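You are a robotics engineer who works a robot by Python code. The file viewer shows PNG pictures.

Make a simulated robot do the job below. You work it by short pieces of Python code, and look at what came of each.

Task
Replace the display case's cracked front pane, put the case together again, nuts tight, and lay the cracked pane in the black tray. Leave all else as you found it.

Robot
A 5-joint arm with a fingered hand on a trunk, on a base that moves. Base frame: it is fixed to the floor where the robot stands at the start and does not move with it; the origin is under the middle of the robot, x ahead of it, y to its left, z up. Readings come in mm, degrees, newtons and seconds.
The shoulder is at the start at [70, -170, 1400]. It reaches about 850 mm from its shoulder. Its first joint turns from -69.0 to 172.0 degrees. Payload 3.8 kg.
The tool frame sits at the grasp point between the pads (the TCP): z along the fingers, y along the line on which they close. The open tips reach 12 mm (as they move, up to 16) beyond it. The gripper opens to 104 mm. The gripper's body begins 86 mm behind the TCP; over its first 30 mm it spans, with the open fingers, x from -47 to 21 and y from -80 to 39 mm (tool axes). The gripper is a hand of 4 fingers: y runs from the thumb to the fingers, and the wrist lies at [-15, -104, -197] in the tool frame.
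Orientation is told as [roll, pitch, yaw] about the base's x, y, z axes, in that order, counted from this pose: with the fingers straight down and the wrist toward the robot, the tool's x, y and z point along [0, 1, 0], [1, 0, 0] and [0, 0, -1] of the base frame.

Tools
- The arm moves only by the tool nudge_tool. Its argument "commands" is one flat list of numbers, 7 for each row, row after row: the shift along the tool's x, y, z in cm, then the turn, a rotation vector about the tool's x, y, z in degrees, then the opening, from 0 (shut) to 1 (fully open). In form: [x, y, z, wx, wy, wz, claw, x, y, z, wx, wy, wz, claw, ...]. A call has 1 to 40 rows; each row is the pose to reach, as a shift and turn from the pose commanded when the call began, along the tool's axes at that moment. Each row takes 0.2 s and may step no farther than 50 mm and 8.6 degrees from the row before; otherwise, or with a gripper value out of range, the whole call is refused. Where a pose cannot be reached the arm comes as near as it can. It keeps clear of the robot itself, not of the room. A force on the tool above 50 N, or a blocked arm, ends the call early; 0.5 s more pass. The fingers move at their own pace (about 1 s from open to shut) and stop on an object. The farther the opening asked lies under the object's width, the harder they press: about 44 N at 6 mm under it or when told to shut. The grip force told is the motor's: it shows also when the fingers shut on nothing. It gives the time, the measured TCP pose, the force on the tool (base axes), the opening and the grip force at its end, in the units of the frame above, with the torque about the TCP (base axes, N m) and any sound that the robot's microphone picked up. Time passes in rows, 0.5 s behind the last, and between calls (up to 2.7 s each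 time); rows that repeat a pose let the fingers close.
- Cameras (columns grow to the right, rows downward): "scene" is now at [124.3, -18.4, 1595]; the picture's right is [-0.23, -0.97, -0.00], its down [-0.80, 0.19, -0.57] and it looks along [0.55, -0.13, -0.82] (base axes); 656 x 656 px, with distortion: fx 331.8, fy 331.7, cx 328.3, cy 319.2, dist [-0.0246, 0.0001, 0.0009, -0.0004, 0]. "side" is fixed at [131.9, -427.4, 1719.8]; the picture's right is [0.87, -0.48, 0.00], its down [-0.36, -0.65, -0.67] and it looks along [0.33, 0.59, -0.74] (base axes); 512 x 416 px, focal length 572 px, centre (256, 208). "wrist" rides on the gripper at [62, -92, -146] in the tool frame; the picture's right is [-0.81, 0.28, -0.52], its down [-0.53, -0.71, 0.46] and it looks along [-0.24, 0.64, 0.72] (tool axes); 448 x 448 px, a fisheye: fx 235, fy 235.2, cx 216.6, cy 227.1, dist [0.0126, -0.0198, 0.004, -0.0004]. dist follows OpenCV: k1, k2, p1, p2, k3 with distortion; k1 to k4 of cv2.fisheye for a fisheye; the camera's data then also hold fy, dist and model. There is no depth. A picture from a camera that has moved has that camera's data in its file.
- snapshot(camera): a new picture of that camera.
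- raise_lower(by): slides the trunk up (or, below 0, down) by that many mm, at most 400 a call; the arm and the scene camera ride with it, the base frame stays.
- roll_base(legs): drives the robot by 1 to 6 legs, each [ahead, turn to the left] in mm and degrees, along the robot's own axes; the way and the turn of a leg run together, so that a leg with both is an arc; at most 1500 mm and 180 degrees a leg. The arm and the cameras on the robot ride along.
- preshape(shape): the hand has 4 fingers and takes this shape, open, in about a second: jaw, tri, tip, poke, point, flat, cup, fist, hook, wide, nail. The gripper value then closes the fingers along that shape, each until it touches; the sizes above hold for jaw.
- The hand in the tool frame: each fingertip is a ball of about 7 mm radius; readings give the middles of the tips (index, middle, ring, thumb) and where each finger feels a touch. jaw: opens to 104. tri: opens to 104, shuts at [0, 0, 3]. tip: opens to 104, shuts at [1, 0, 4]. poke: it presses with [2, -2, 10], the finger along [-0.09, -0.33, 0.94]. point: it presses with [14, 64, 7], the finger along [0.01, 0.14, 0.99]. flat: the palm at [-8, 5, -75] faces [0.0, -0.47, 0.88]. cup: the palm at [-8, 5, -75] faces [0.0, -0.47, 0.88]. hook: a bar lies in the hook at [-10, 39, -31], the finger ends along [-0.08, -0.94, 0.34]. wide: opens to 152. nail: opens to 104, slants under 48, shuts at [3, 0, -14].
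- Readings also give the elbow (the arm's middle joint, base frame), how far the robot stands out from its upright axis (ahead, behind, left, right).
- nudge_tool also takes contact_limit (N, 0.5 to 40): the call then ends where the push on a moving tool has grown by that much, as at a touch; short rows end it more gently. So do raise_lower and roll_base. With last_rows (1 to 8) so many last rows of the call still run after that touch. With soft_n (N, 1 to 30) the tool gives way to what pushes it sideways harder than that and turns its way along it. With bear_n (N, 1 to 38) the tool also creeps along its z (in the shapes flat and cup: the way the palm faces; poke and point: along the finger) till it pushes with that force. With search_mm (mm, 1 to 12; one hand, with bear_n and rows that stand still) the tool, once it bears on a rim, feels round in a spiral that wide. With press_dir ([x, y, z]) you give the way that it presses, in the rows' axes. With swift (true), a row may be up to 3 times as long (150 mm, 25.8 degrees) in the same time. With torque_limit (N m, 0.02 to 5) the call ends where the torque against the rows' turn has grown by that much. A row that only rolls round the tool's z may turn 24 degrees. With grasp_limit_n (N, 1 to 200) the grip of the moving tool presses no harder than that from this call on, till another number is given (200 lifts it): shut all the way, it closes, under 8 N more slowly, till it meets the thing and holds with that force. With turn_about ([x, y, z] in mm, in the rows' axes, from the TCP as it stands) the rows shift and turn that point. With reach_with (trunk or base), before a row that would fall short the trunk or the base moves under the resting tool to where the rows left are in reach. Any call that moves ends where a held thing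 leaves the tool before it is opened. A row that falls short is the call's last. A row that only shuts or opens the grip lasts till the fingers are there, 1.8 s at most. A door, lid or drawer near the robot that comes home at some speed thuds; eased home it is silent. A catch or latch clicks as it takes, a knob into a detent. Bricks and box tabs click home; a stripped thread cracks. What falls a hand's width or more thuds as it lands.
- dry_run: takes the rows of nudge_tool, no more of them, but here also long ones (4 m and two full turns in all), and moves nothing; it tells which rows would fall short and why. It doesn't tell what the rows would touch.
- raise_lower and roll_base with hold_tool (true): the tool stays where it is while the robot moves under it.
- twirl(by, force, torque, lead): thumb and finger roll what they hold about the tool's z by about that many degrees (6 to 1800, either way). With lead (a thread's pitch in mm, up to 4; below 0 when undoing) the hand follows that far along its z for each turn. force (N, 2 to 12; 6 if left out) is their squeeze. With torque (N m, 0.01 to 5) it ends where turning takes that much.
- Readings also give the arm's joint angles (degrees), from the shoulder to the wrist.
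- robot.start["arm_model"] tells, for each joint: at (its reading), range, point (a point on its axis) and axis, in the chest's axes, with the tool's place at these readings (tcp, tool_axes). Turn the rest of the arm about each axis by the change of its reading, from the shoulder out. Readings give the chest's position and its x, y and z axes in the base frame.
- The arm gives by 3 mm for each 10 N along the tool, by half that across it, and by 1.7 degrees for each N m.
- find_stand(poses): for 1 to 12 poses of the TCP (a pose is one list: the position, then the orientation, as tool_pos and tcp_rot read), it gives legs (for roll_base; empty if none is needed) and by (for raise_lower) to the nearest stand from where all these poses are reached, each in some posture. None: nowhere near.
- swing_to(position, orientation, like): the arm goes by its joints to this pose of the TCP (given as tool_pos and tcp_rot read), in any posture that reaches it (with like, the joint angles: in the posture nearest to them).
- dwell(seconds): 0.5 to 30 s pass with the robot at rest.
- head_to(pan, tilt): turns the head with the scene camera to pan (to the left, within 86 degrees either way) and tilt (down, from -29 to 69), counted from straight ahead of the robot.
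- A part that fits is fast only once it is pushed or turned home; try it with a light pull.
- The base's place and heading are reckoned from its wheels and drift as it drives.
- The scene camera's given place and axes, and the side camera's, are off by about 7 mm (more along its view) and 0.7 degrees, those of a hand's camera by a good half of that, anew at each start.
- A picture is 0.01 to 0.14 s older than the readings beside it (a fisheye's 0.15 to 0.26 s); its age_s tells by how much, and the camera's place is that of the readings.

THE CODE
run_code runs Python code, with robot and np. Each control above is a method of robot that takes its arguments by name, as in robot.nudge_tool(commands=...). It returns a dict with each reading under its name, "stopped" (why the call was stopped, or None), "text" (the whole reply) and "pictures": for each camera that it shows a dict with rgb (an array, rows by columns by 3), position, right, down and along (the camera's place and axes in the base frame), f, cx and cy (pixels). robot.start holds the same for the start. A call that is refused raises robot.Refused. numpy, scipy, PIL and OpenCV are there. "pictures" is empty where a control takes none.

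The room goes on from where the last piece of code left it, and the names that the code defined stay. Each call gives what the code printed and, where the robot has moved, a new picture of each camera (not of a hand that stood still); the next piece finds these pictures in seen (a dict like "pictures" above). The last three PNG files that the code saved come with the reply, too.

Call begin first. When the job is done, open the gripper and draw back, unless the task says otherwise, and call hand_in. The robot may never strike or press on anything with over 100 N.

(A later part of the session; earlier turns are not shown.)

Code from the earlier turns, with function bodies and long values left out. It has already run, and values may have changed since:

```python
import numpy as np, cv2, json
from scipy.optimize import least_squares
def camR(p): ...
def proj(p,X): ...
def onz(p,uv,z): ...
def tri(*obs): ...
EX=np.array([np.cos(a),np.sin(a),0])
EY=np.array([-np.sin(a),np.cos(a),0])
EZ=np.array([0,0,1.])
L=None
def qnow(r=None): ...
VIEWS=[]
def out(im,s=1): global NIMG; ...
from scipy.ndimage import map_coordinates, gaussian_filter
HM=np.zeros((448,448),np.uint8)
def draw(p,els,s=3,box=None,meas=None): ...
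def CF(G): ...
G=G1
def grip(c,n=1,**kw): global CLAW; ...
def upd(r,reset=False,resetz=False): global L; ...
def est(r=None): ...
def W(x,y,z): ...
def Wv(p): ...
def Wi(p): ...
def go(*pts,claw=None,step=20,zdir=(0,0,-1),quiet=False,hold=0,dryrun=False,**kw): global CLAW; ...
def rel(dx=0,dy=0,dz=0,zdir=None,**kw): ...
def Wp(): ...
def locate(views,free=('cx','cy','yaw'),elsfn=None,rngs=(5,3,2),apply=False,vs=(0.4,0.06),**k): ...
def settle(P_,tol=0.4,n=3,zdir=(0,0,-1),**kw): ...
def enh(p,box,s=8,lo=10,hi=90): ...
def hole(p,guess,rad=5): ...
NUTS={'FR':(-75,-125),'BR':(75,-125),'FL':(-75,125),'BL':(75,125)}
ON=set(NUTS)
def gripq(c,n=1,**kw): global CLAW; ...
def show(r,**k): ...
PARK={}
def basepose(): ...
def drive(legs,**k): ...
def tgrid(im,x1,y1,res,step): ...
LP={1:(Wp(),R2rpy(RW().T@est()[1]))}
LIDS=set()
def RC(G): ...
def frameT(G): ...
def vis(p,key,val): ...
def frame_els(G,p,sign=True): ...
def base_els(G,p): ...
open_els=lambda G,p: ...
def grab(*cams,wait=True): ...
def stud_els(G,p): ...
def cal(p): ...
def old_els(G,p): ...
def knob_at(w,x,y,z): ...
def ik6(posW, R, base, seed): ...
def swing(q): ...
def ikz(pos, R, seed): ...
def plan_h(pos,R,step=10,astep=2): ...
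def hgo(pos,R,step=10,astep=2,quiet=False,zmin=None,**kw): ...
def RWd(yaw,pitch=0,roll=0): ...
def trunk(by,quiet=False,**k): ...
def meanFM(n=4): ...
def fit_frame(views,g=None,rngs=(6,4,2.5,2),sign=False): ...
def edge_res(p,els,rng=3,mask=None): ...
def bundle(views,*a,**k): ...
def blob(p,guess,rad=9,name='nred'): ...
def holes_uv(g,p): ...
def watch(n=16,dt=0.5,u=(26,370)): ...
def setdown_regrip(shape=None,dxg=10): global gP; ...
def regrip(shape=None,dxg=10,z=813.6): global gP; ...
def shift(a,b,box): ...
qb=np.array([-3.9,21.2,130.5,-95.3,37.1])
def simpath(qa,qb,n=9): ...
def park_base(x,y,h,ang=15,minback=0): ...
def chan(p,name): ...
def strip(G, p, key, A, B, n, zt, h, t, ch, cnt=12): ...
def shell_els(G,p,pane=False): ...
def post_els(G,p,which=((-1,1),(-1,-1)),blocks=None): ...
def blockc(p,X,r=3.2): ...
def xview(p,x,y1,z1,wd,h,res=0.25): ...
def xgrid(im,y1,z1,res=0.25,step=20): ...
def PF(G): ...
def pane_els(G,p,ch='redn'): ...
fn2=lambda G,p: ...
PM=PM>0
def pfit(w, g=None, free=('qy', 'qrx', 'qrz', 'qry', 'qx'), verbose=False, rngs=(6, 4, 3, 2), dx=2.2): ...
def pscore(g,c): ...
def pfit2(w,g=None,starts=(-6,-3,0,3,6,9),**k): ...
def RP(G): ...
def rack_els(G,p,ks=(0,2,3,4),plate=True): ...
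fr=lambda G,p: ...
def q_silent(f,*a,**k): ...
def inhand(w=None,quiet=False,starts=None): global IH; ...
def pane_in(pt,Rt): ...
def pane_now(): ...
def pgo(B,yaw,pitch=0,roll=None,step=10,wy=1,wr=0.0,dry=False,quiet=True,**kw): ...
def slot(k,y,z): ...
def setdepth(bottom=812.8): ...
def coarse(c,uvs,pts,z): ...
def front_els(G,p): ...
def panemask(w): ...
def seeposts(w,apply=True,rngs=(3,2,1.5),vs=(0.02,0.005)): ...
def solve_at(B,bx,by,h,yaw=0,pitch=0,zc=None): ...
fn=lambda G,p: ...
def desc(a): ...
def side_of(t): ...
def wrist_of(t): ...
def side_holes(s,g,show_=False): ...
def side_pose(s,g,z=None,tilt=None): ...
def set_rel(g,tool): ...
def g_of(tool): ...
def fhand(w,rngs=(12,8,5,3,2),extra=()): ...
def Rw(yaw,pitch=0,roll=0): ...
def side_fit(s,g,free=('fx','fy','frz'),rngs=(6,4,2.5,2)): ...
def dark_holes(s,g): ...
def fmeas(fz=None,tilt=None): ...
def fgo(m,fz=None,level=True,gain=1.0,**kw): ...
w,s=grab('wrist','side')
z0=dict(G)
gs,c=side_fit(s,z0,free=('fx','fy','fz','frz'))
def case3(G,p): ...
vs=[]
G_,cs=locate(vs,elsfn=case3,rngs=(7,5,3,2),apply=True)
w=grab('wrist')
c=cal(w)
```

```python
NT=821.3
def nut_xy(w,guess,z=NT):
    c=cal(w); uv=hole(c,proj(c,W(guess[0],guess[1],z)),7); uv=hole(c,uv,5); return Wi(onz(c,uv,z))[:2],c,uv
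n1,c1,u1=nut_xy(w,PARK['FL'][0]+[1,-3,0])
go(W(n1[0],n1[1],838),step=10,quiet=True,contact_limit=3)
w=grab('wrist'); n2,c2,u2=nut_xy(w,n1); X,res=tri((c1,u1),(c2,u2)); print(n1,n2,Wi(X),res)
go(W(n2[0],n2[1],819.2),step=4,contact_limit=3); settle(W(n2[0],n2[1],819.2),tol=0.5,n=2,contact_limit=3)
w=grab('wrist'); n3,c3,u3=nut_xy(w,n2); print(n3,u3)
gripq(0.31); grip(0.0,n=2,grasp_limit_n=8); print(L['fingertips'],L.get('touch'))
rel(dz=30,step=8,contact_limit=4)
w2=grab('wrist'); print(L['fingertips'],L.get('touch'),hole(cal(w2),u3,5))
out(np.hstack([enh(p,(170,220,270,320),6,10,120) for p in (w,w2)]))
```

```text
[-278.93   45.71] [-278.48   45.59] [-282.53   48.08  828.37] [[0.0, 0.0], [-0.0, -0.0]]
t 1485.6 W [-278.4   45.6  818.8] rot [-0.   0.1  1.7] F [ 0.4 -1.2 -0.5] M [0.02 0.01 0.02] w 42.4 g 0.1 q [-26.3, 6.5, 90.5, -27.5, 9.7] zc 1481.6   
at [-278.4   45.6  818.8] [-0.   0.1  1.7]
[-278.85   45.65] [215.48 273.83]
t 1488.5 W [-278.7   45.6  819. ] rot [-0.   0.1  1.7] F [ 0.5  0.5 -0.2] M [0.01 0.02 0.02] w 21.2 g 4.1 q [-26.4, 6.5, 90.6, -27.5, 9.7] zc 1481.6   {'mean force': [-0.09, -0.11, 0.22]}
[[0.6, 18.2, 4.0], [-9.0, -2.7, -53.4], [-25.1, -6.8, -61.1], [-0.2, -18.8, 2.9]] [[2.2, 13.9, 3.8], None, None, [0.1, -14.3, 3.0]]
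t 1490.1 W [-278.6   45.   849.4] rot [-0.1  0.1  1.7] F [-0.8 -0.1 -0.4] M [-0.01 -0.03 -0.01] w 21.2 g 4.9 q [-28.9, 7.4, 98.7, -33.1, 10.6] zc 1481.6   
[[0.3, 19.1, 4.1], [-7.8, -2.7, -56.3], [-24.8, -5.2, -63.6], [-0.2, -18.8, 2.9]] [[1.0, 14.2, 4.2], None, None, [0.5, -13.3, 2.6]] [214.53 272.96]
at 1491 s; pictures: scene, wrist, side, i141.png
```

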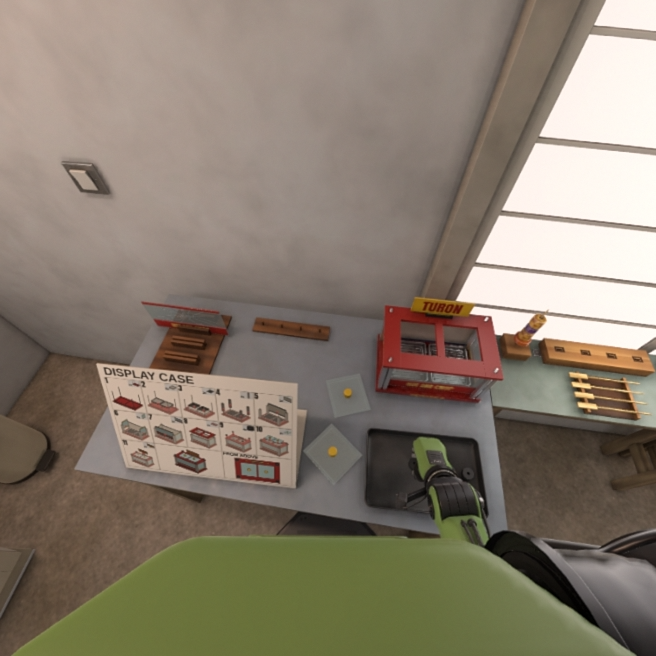

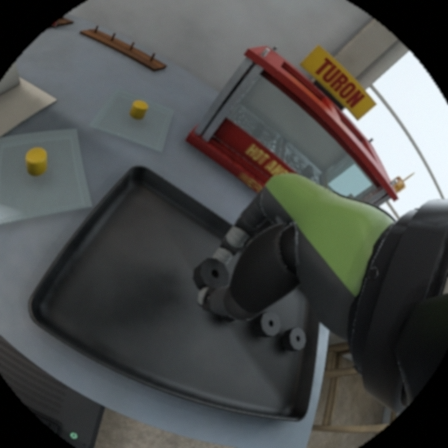

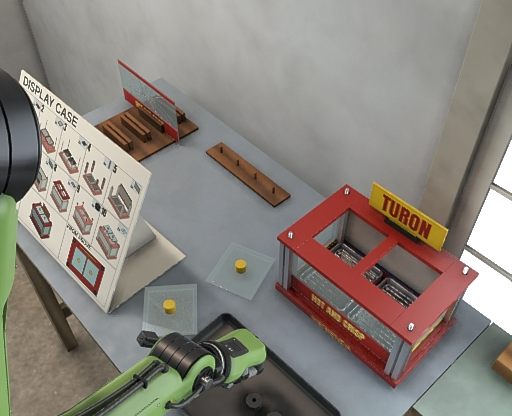

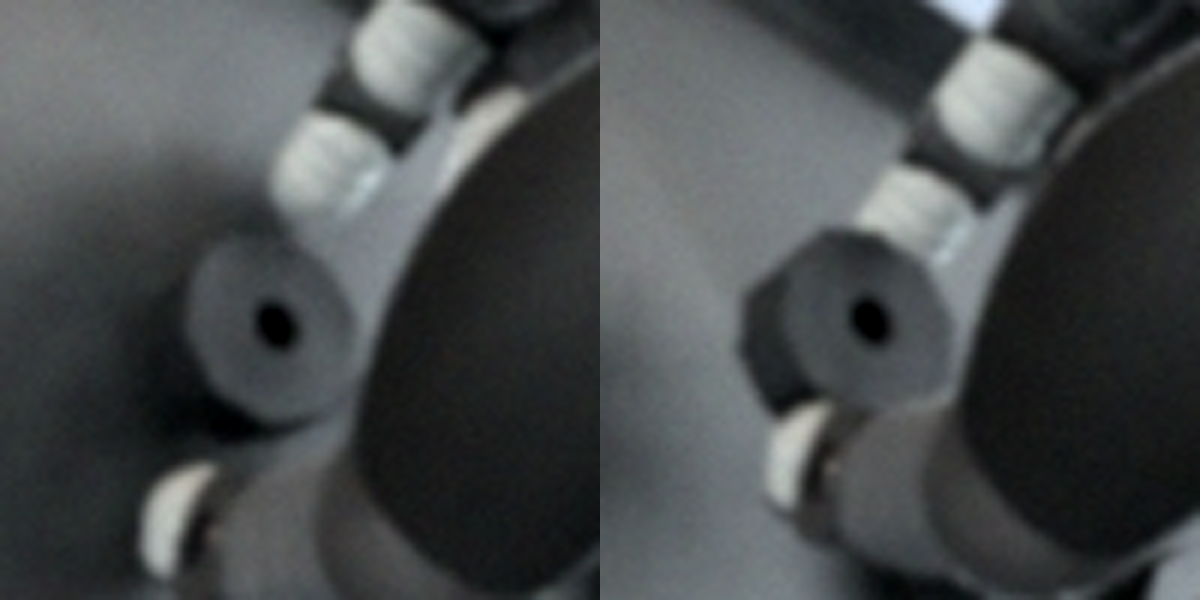

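```python
NM=HM.astype(np.uint8).copy(); cv2.circle(NM,(211,276),26,1,-1); NM=(NM>0)|PM
def nut_off(k,dz=2.3,u0=(214.5,273)):
    w=grab('wrist'); w['mask']=NM
    _,_,D_,cs=bundle([w],G,[],case3,rngs=(3,2),vs=(0.7,0.06),verbose=False); c=cs[0]
    uv=hole(c,np.array(u0,float),6); uv=hole(c,uv,5)
    c0=cal(w); X0=onz(c0,uv,w['tool'][0][2]+dz)            # nut top centre by the robot's own pose
    X=c['position']+camR(c)@camR(c0).T@(X0-c0['position'])   # same, with the camera pose corrected on the case
    e=Wi(X)[:2]-NUTS[k]; print('  nut off',e.round(2),'robot-only',(Wi(X0)[:2]-NUTS[k]).round(2),'uv',uv.round(1),'TCP',Wp().round(1),'D',D_[0].round(2)); return e,w
def over_stud(k):
    x,y=NUTS[k]; P=Wp()
    go(W(P[0],P[1],1010),W(x-(0 if x<0 else 60),y,1010),W(x,y,1010),W(x,y,996),step=20,quiet=True)
    for i in range(3):
        e,w=nut_off(k)
        if np.abs(e).max()<0.5: break
        go(est()[0]-e[0]*EX-e[1]*EY+(994.5-Wp()[2])*EZ,quiet=True,contact_limit=3)
    return e,w
e,w=over_stud('FL')
out(enh(w,(130,200,290,360),6,10,160))
```

```text
nut off [-1.66  0.88] robot-only [-1.61  0.83] uv [213.9 273.2] TCP [-76.4 125.  996.3] D [-0.22  0.07  0.17 -0.02  0.   -0.01]
  nut off [0.25 0.18] robot-only [-0.27  0.18] uv [213.9 273.3] TCP [-74.5 123.9 994.2] D [ 0.13 -0.36  0.35 -0.01  0.02 -0.02]
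at 1497 s; pictures: scene, wrist, side, i142.png
```

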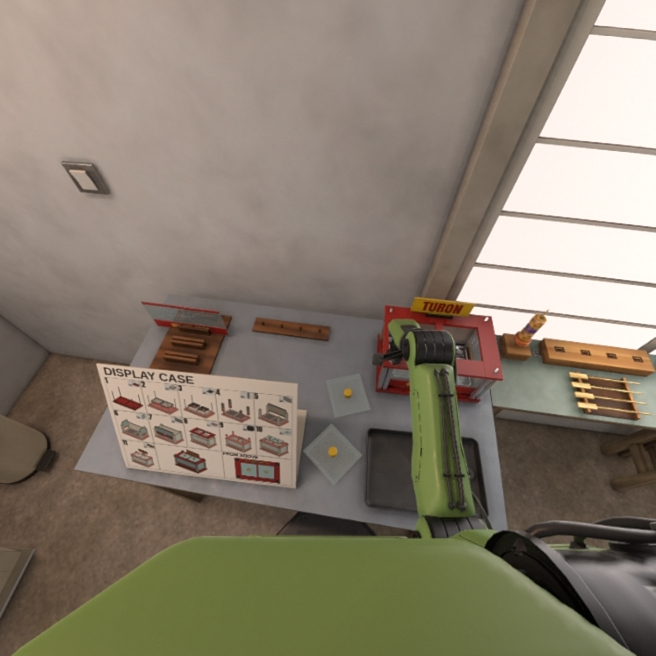

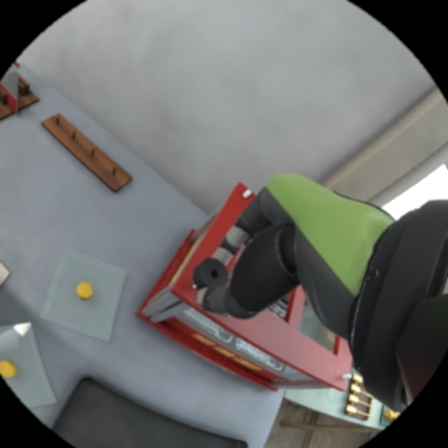

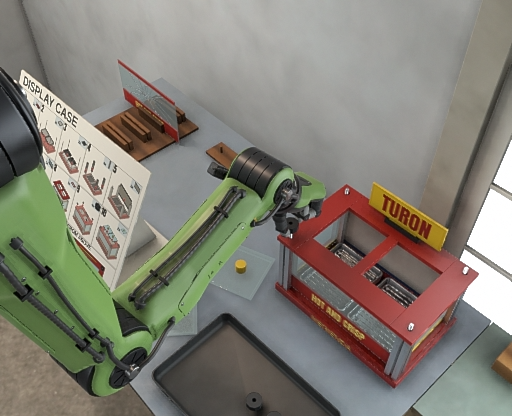

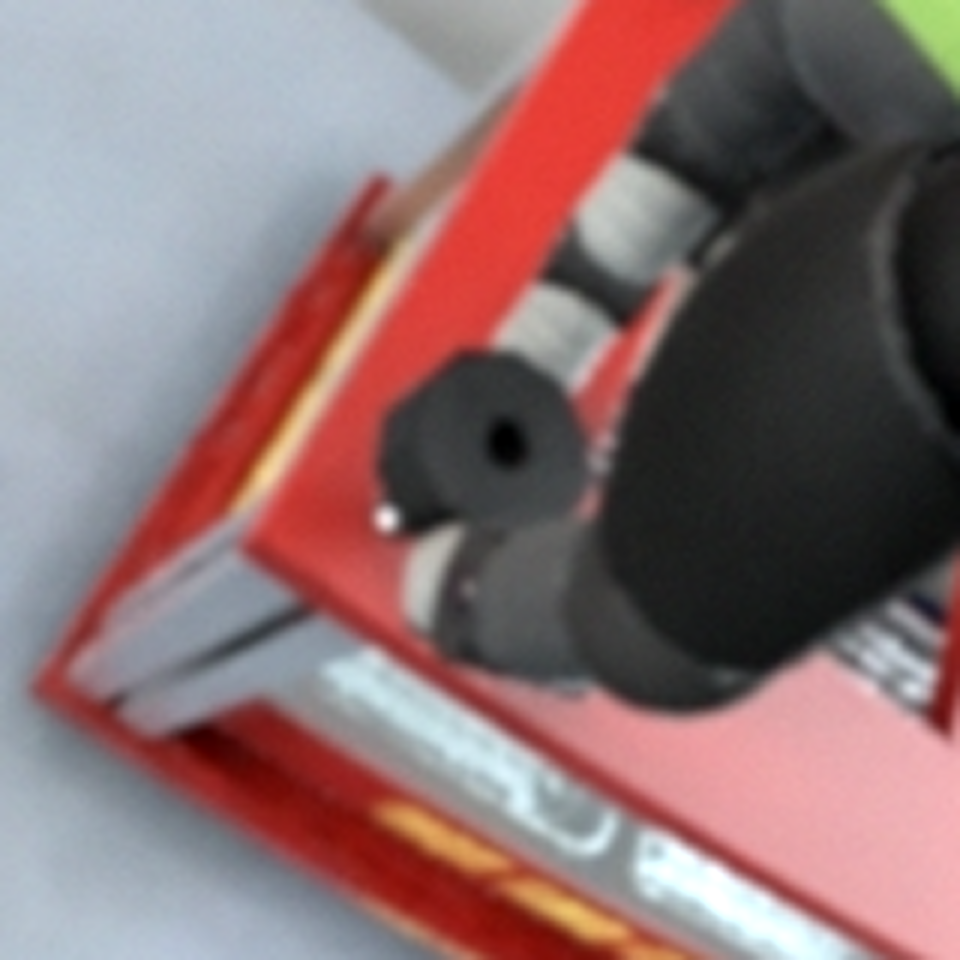

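```python
rel(dz=978-Wp()[2],step=1.5,contact_limit=2.2)
e,w=nut_off('FL'); print(Wv(L['mean force']),L['fingertips'])
out(enh(w,(130,200,290,360),6,10,160))
```

```text
t 1499.1 W [-74.8 124.  986.3] rot [-0.1  0.2  7.5] F [ 1.  -1.1  0.1] M [0.   0.01 0.  ] w 23.7 g 4.6 q [3.5, -0.5, 100.5, -67.3, -1.0] zc 1481.5 STOP: stopped in row 7: the force on the tool changed by as much a 
  nut off [0.84 0.23] robot-only [0.7  0.57] uv [213.9 272.8] TCP [-74.2 124.1 986.9] D [ 0.18  0.11  0.25 -0.02  0.02 -0.01]
[-0.03  0.01 -0.37] [[0.3, 19.5, 4.2], [-7.5, -3.0, -54.5], [-24.8, -4.8, -62.0], [-0.2, -18.8, 2.9]]
at 1500 s; pictures: scene, wrist, side, i143.png
```

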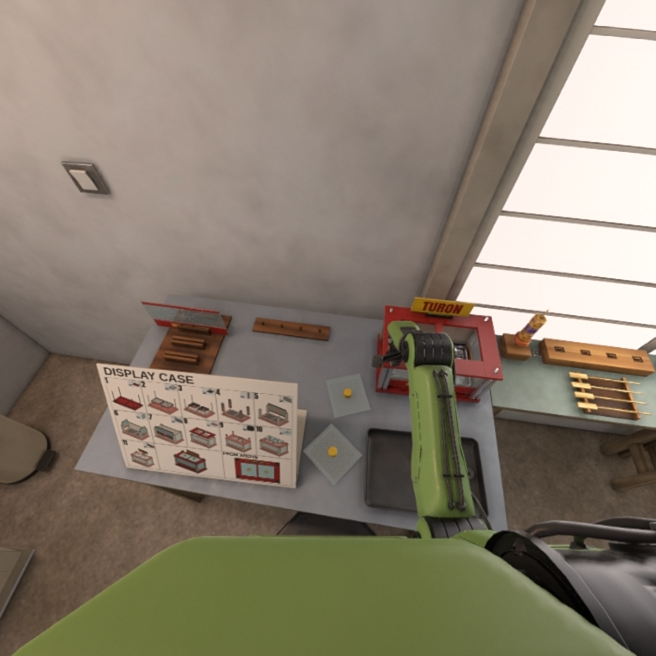

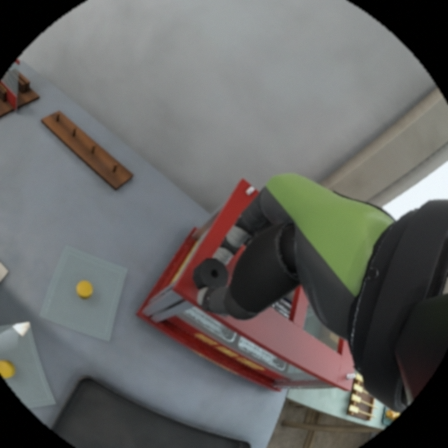

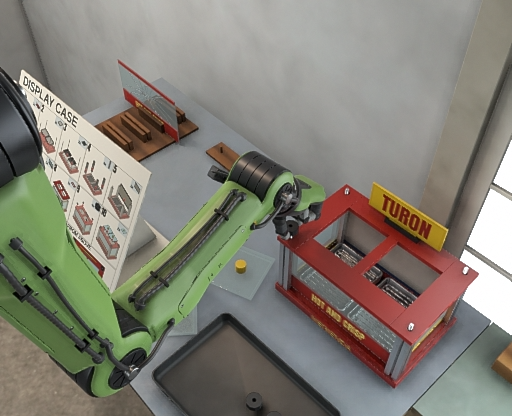

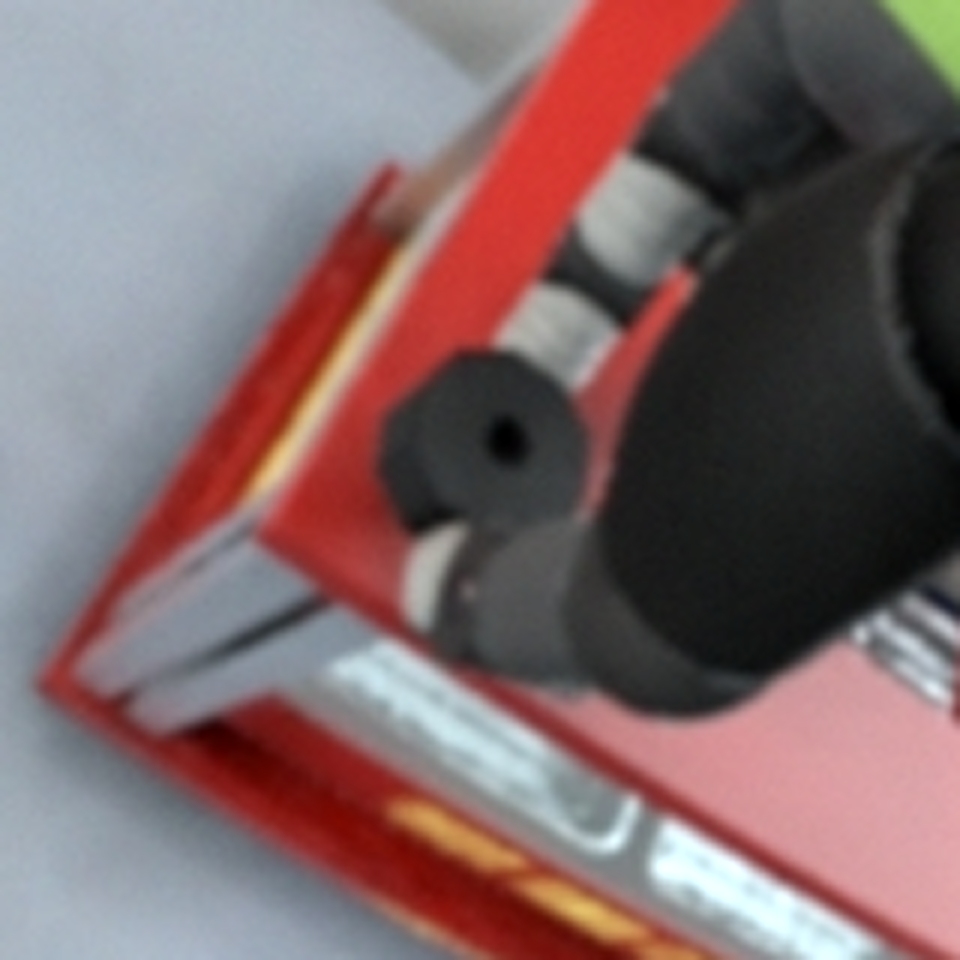

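```python
rel(dx=-0.7,dy=-0.2,quiet=True)
rel(dz=979-Wp()[2],step=1,contact_limit=3)
e,w=nut_off('FL'); print(Wv(L['mean force']),L['fingertips'])
out(enh(w,(130,200,290,360),6,10,160))
```

```text
t 1502.3 W [-75.3 124.5 980.4] rot [0.  0.2 7.5] F [ 0.7 -3.1 -1.1] M [-0.01 -0.02  0.01] w 21.4 g 5.2 q [3.3, -0.6, 99.4, -65.9, -1.0] zc 1481.0 STOP: stopped in row 8: the force on the tool changed by as much a 
  nut off [ 0.1  -1.02] robot-only [-0.32 -0.5 ] uv [215.  273.5] TCP [-75.2 124.4 980.3] D [ 0.4   0.08  0.48 -0.02  0.02 -0.01]
[ 1.1  -3.67 -0.24] [[-0.1, 18.2, 3.8], [-8.0, -1.4, -58.3], [-25.7, -3.9, -64.6], [-1.2, -19.0, 2.9]]
at 1503 s; pictures: scene, wrist, side, i144.png
```

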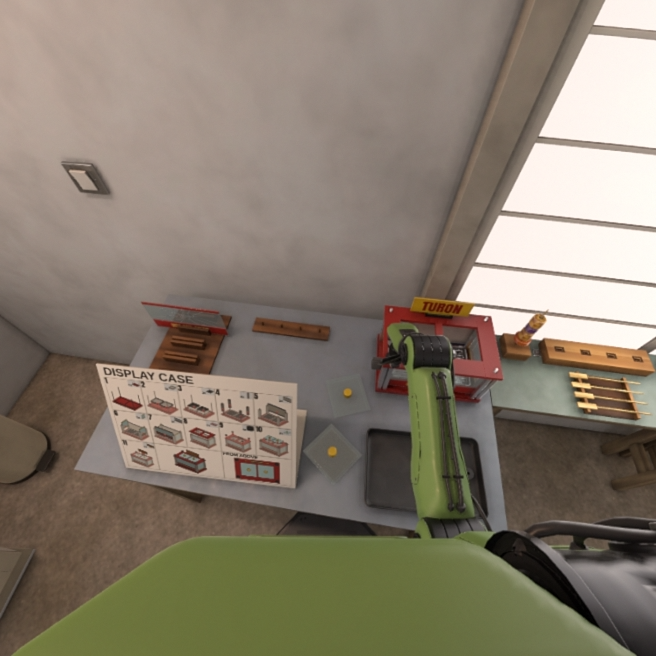

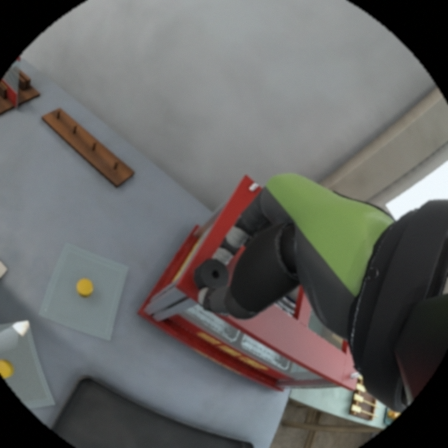

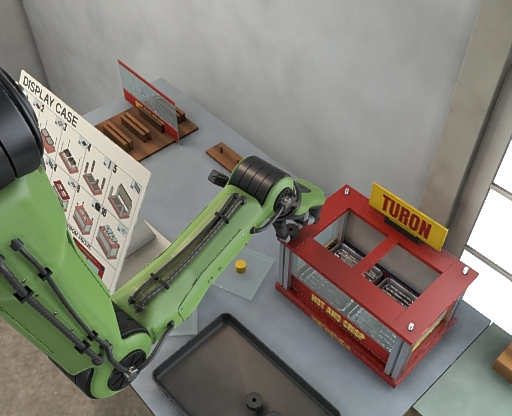

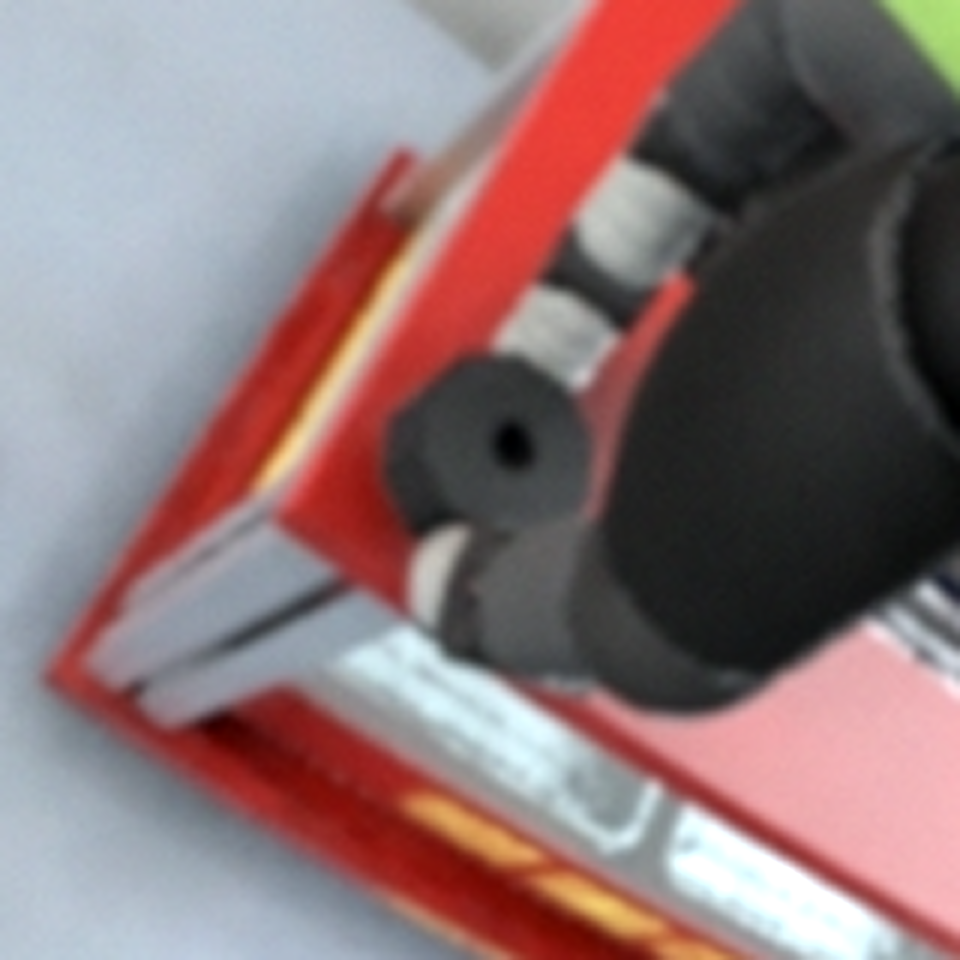

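```python
def nutz2(w,k,off,z0):
    w['mask']=NM
    _,_,D_,cs=bundle([w],G,[],case3,rngs=(3,2),vs=(0.7,0.06),verbose=False); p=cs[0]
    x,y=np.array(NUTS[k])+off; uv=hole(p,proj(p,W(x,y,z0)),6); uv=hole(p,uv,5)
    o=least_squares(lambda z: proj(p,W(x,y,z[0]))-uv,[z0]); return round(float(o.x[0]),2),o.fun.round(1).tolist()
def do_round(k,by,ztcp,xy,off,zn,force=8,torque=0.08):
    gripq(0.31)
    if np.linalg.norm(est()[0]-W(xy[0],xy[1],ztcp))>0.6: go(W(xy[0],xy[1],ztcp),quiet=True)
    r=robot.twirl(by=by,force=force,torque=torque); upd(r)
    w=grab('wrist'); z=nutz2(w,k,off,zn)
    print('rolled',r.get('fingers rolled'),r.get('strokes'),r['stopped'],'width',r['width'],'nut',z,r.get('sound')); return w,z[0],r
rel(dy=-0.8,quiet=True); print(meanFM(2))
OFF={'FL':np.array([0.1,-1.0])}; XY={'FL':(-75.2,123.8)}
zn=982.6
w,zn,r=do_round('FL',320,980.3,XY['FL'],OFF['FL'],zn); print(r['text'])
w,zn,r=do_round('FL',320,zn-2.6,XY['FL'],OFF['FL'],zn)
out(enh(w,(130,200,290,360),6,10,160))
```

```text
(array([ 0.55, -2.17, -1.2 ]), array([-0.01, -0.04, -0.01]))
rolled 323.0 8 None width 21.7 nut (981.39, [-0.1, -0.2]) None
time_s: 1525.3
tool_pos: [469.2, 81.6, 980.5]
tcp_rot: [0.0, 0.1, 21.8]
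contact_force: [0.6, 0.3, 0.6]
mean force: [1.99, -0.32, -0.17]
moment: [-0.03, -0.02, -0.01]
width: 21.7
grasp_force: 0.0
shape: tip
fingertips: [[7.6, 21.1, 4.8], [-8.0, -2.8, -51.9], [-25.5, -5.9, -58.9], [-8.3, -21.5, 3.9]]
joint angles: [3.1, -0.5, 0.0, 99.7, 0.0, -65.9, -0.7]
elbow: [113.9, -67.7, 1148.2]
trunk travel left (down, up): [-934.0, 6.0]
robot x, y, heading: [-57.6, 40.7, 21.3]
stands out: [550.0, 272.0, 309.0, 309.0]
chest position: [-55.9, 39.8, 1482.3]
chest axes: [[0.9327, 0.3606, -0.0001], [-0.3606, 0.9327, 0.0002], [0.0001, -0.0001, 1.0]]
head pan, tilt: [0.0, 55.1]
fingers rolled: 323.0
strokes: 8
rolled 323.0 9 None width 29.9 nut (979.62, [-0.1, -0.1]) None
at 1548 s; pictures: scene, wrist, side, i145.png
```

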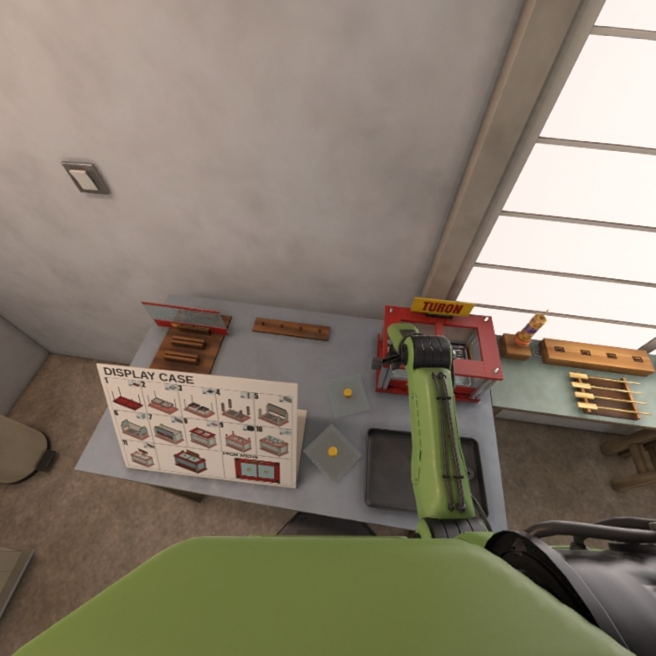

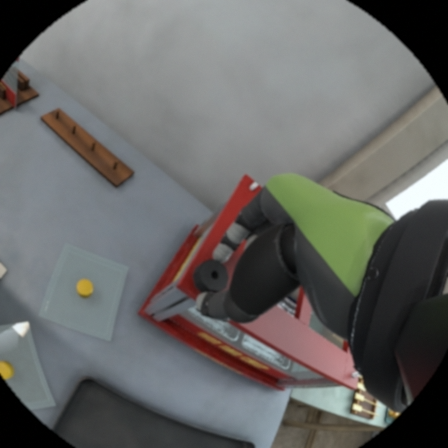

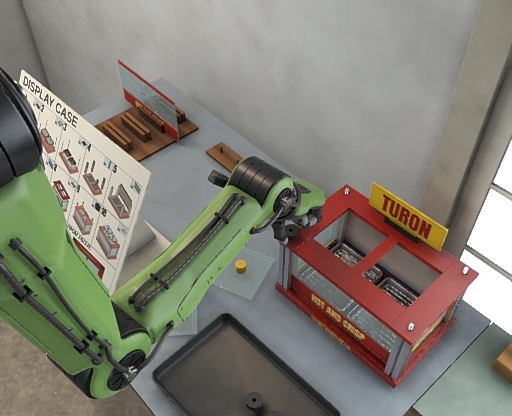

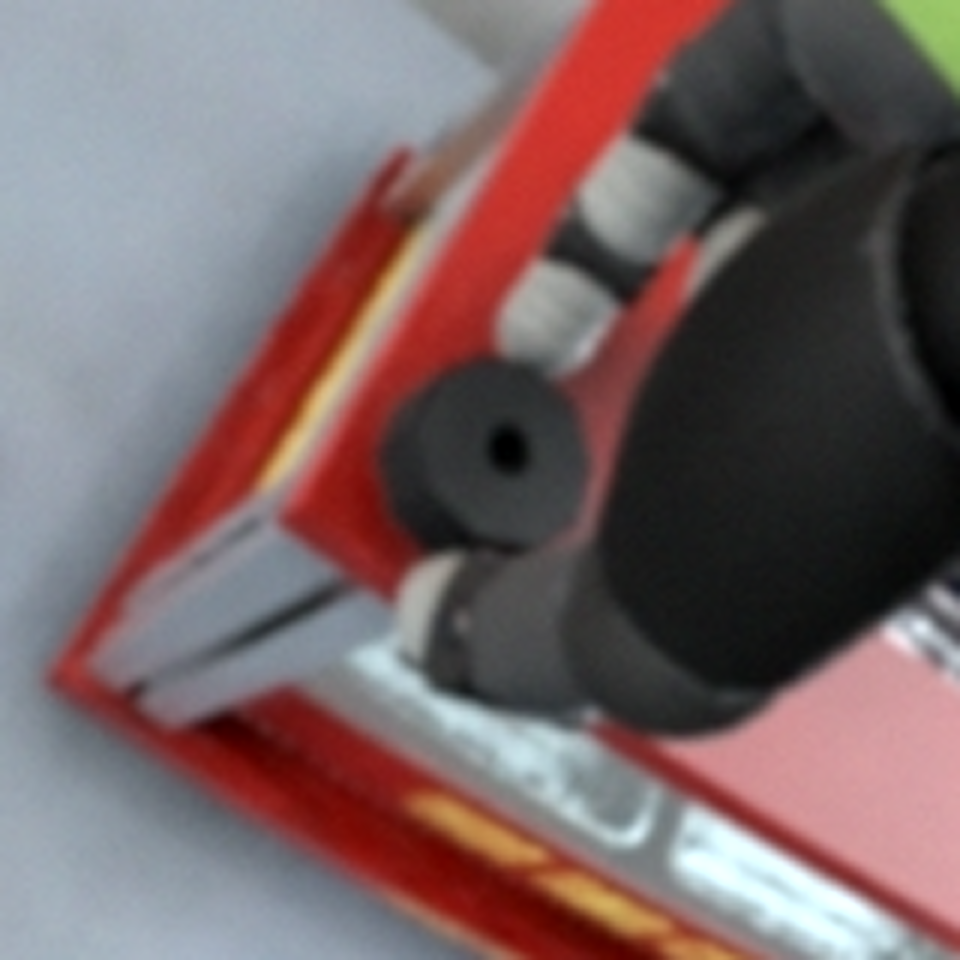

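```python
for i in range(4):
    w,zn,r=do_round('FL',320,max(976.3,zn-2.6),XY['FL'],OFF['FL'],zn)
    if r['stopped'] or r.get('fingers rolled',0)<300: break
print(r['text'])
out(enh(w,(130,200,290,360),6,10,160))
```

```text
rolled 324.0 8 None width 24.7 nut (978.49, [-0.1, -0.2]) None
rolled 212.0 5 the twist at the wrist rose to the torque asked for width 32.6 nut (978.28, [-0.1, -0.2]) None
time_s: 1582.4
tool_pos: [470.3, 81.6, 976.7]
tcp_rot: [0.1, -0.4, 21.7]
contact_force: [0.2, 0.3, 0.5]
mean force: [0.94, -0.38, 0.2]
moment: [-0.01, -0.01, -0.01]
width: 32.6
grasp_force: 0.1
shape: tip
fingertips: [[-0.2, 22.7, 3.9], [-7.9, -2.4, -51.4], [-24.5, -6.2, -58.9], [1.1, -24.8, 2.2]]
joint angles: [2.8, -0.5, 0.0, 98.9, 0.0, -64.4, -0.7]
elbow: [111.0, -72.5, 1146.0]
trunk travel left (down, up): [-934.0, 6.0]
robot x, y, heading: [-57.6, 40.7, 21.3]
stands out: [553.0, 272.0, 309.0, 309.0]
chest position: [-56.0, 39.9, 1482.3]
chest axes: [[0.9328, 0.3605, -0.0001], [-0.3605, 0.9328, 0.0], [0.0001, 0.0, 1.0]]
head pan, tilt: [0.0, 55.1]
fingers rolled: 212.0
strokes: 5
stopped: the twist at the wrist rose to the torque asked for
at 1583 s; pictures: scene, wrist, side, i146.png
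```

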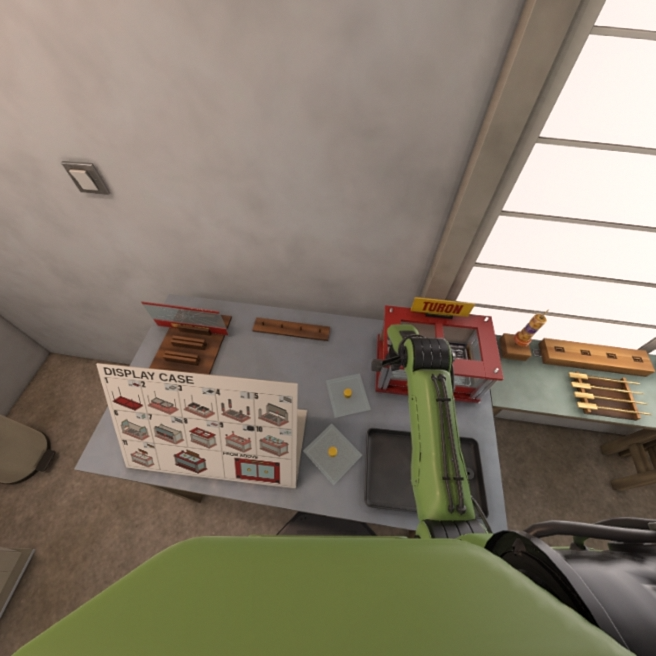

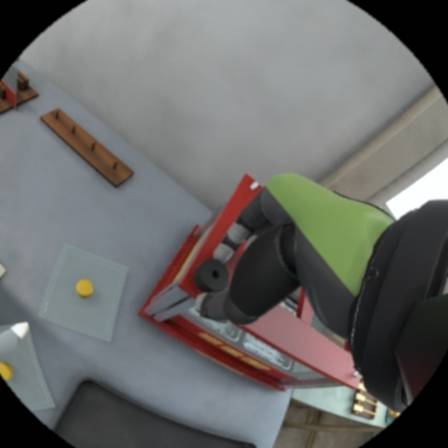

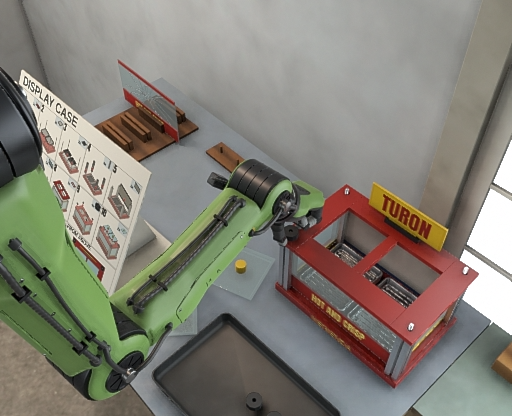

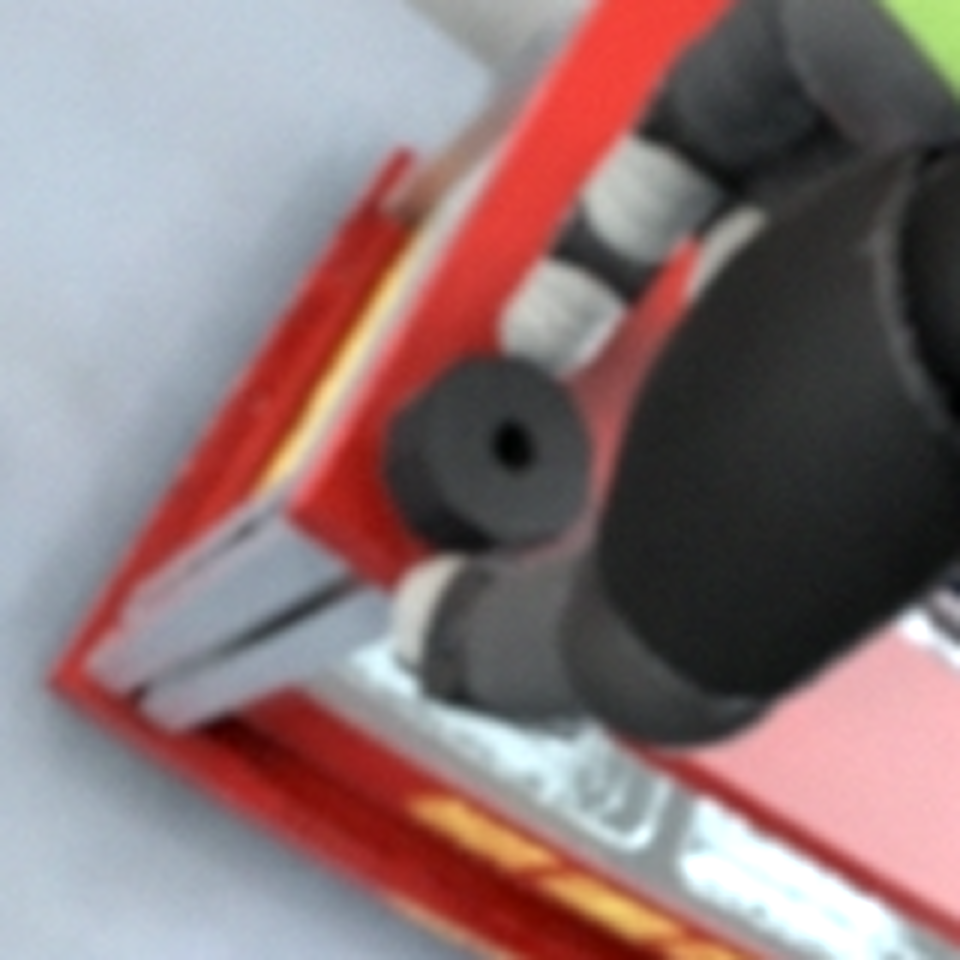

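```python
w0=w
w,zn,r=do_round('FL',90,976.5,XY['FL'],OFF['FL'],zn,force=10,torque=0.11); w1=w
w,zn,r=do_round('FL',60,976.5,XY['FL'],OFF['FL'],zn,force=10,torque=0.11)
print(r['text'])
out(np.hstack([enh(p,(185,250,245,305),9,15,80) for p in (w0,w1,w)]))
```

```text
rolled 29.0 1 the twist at the wrist rose to the torque asked for width 30.6 nut (978.81, [-0.2, -0.3]) None
rolled 25.0 1 the twist at the wrist rose to the torque asked for width 33.4 nut (977.98, [-0.1, -0.2]) None
time_s: 1594.8
tool_pos: [468.9, 83.7, 975.5]
tcp_rot: [0.0, 0.2, 22.0]
contact_force: [0.5, -0.8, -0.6]
mean force: [0.43, 0.3, 0.01]
moment: [0.02, 0.0, 0.02]
width: 33.4
grasp_force: 0.0
shape: tip
fingertips: [[-0.2, 22.7, 3.9], [-8.9, -1.9, -51.4], [-25.4, -6.9, -59.7], [1.0, -24.5, 2.2]]
joint angles: [3.1, -0.6, 0.0, 98.6, 0.0, -64.9, -1.0]
elbow: [112.0, -70.8, 1144.0]
trunk travel left (down, up): [-934.0, 6.0]
robot x, y, heading: [-57.6, 40.7, 21.3]
stands out: [553.0, 272.0, 309.0, 309.0]
chest position: [-56.1, 39.8, 1482.3]
chest axes: [[0.9327, 0.3608, 0.0], [-0.3608, 0.9327, 0.0001], [0.0, -0.0001, 1.0]]
head pan, tilt: [0.0, 55.1]
fingers rolled: 25.0
strokes: 1
stopped: the twist at the wrist rose to the torque asked for
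at 1595 s; pictures: scene, wrist, side, i147.png
```

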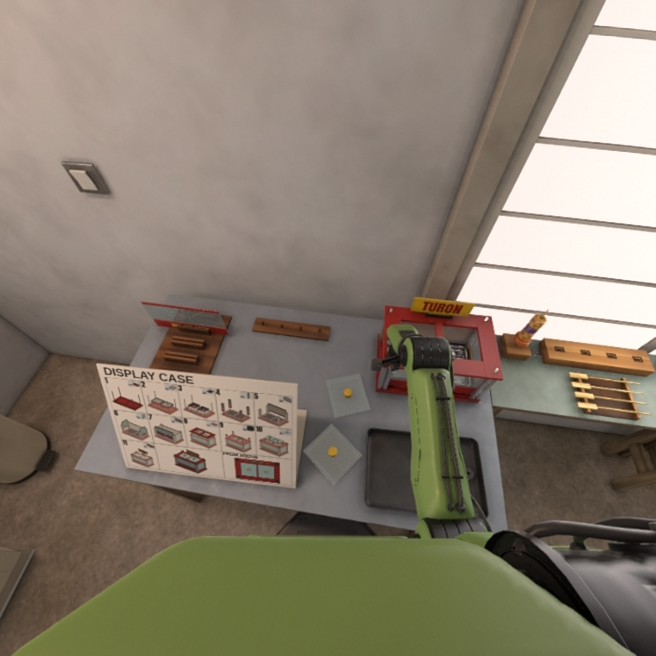

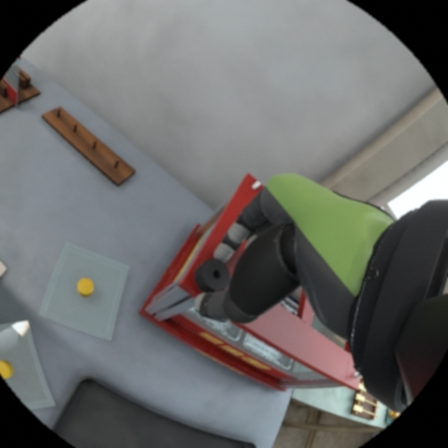

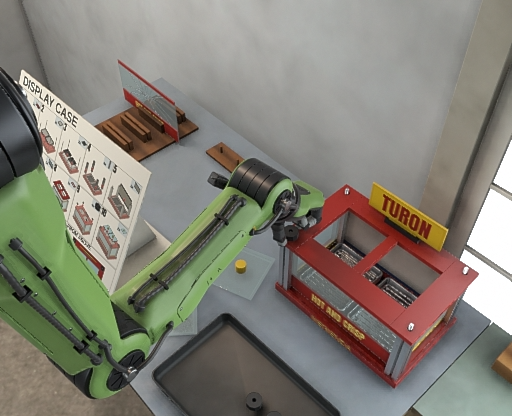

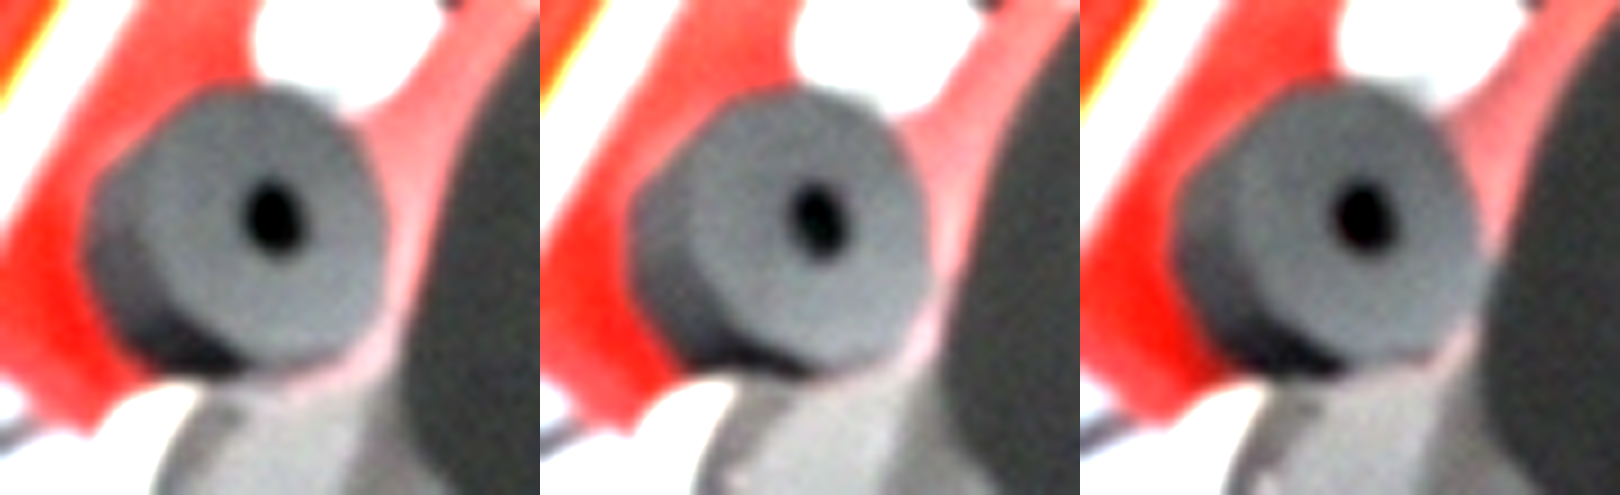

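```python
from scipy.spatial import ConvexHull
def nut_contour(p,xy,zt_):
    c=cal(p); uv=hole(c,proj(c,W(xy[0],xy[1],zt_)),6) if xy is not None else hole(c,np.array([214.5,274.]),7)
    return c,hole(c,uv,5)
def nut_angle(p,nsides=8,show_=False,ztop=978.6):
    c=cal(p); uv=hole(c,np.array([214.5,274.]),8); uv=hole(c,uv,5); T=onz(c,uv,ztop)
    mid=proj(c,T-[0,0,7]); im=gaussian_filter(chan(c,'red'),0.4)
    A=np.radians(np.arange(0,360,4)); rr=np.arange(8,26,0.1); pts=[]
    for a in A:
        d=np.array([np.cos(a),np.sin(a)]); Q=mid+rr[:,None]*d; v=map_coordinates(im,[Q[:,1],Q[:,0]],order=3,prefilter=False); gr=v[10:]-v[:-10]; k=np.argmax(gr)
        if gr[k]>8 and 0<k<len(gr)-1: pts.append(mid+rr[k+5]*d)
    pts=np.array(pts)
    def res(v,th):
        t=np.radians(th)+np.arange(nsides)*2*np.pi/nsides; ring=v[0]*(np.cos(t)[:,None]*EX+np.sin(t)[:,None]*EY)
        U=proj(c,np.r_[T+ring,T+ring-[0,0,v[3]]])+v[1:3]; eq=ConvexHull(U).equations
        return (pts@eq[:,:2].T+eq[:,2]).max(1)
    best=[]
    for th in np.arange(0,360/nsides,1.5):
        o=least_squares(lambda v: np.r_[res(v,th),v[1:3]*0.5,(v[3]-14)*0.3],[13,0,0,14],loss='soft_l1',f_scale=0.3); best.append((o.cost,th,o.x))
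    best.sort(key=lambda b:b[0]); return round(best[0][1],1),round(best[0][0],2),round(best[-1][0],2),len(pts),best[0][2].round(1)
for ns in (8,10,12):
    print(ns,[nut_angle(p,ns) for p in (w0,w1,w)])
old=[v for v in VIEWS if v['cam']=='wrist' and v['L'].get('shape')=='tip' and v['L']['time_s']<400]
print([(i,v['L']['time_s'],v['L']['tool_pos'][2],v['L']['width']) for i,v in enumerate(old)][:30])
```

```text
8 [(np.float64(33.0), np.float64(1.85), np.float64(2.4), 51, array([13.1,  0.5, -1.2, 15.4])), (np.float64(9.0), np.float64(1.44), np.float64(2.48), 46, array([14.3, -0.7,  0.4, 11.5])), (np.float64(13.5), np.float64(1.38), np.float64(2.48), 44, array([14. , -0.1,  0.1, 12.3]))]
10 [(np.float64(22.5), np.float64(0.72), np.float64(2.2), 51, array([13.4, -0. , -0.5, 13.2])), (np.float64(30.0), np.float64(0.64), np.float64(2.76), 46, array([13.4, -0.3, -0.4, 13.4])), (np.float64(25.5), np.float64(0.61), np.float64(1.71), 44, array([13.4,  0. , -0.6, 13.2]))]
12 [(np.float64(4.5), np.float64(1.06), np.float64(1.39), 51, array([13.1,  0.1, -0.8, 13.7])), (np.float64(7.5), np.float64(1.21), np.float64(1.97), 46, array([13.3, -0.3, -0.5, 13.6])), (np.float64(4.5), np.float64(0.69), np.float64(1.35), 44, array([13.6, -0. , -0.1, 12.3]))]
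[(0, 73.4, 976.3, 15.1), (1, 78.0, 996.0, 43.3), (2, 83.2, 978.1, 21.3), (3, 85.8, 976.6, 23.3), (4, 92.7, 976.3, 29.8), (5, 109.4, 976.4, 27.9), (6, 112.3, 976.6, 20.4), (7, 125.0, 976.9, 28.0), (8, 128.2, 977.3, 21.6), (9, 146.7, 980.6, 29.4), (10, 168.1, 979.6, 31.1), (11, 189.2, 980.6, 33.0), (12, 192.0, 985.7, 23.0), (13, 193.4, 1011.8, 23.0), (14, 198.0, 835.3, 20.7), (15, 202.7, 818.5, 37.7), (16, 203.8, 848.2, 37.3), (17, 210.6, 1000.3, 40.8), (18, 215.8, 977.6, 23.1), (19, 230.9, 976.3, 32.5), (20, 254.5, 978.3, 34.3), (21, 276.3, 978.1, 33.7), (22, 296.0, 979.3, 33.0), (23, 313.8, 980.5, 34.9), (24, 316.8, 986.0, 23.3), (25, 330.5, 849.0, 36.6), (26, 335.3, 1038.7, 36.6), (27, 337.4, 1041.5, 36.6), (28, 338.8, 1025.3, 36.6), (29, 339.9, 1020.7, 36.6)]
at 1595 s; pictures: none, as the robot has not moved
```

```python
for i in range(0,9):
    v=old[i]
    if v['L']['tool_pos'][2]>990: continue
    try: print(i,v['L']['time_s'],v['L'].get('fingers rolled'),v['L'].get('stopped'),nut_angle(v,10))
    except Exception as e: print(i,e)
out(np.hstack([enh(old[i],(185,250,245,305),5,15,100) for i in (2,3,4,5,6)]))
```

```text
0 matmul: Input operand 1 has a mismatch in its core dimension 0, with gufunc signature (n?,k),(k,m?)->(n?,m?) (size 2 is different from 0)
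2 83.2 None None (np.float64(3.0), np.float64(0.21), np.float64(0.51), 18, array([13.4,  0.4,  0. , 13.4]))
3 85.8 0.0 the wrist has no room to roll (np.float64(34.5), np.float64(0.13), np.float64(0.39), 13, array([12.4,  0.1,  0.5, 14.2]))
4 92.7 -57.0 None (np.float64(4.5), np.float64(0.21), np.float64(1.22), 25, array([13.6,  0.3, -0.1, 13.4]))
5 109.4 -198.0 None (np.float64(24.0), np.float64(0.22), np.float64(0.7), 23, array([13.7,  0.6,  0. , 13.2]))
6 112.3 0.0 the wrist has no room to roll (np.float64(22.5), np.float64(0.13), np.float64(0.61), 17, array([13.4,  0.3, -0. , 13.5]))
7 125.0 -178.0 None (np.float64(19.5), np.float64(0.27), np.float64(0.63), 26, array([13.6,  0.5,  0.2, 13.4]))
8 128.2 None None (np.float64(16.5), np.float64(0.13), np.float64(0.65), 17, array([13.3,  0.2,  0.3, 13.9]))
at 1595 s; pictures: i148.png
```

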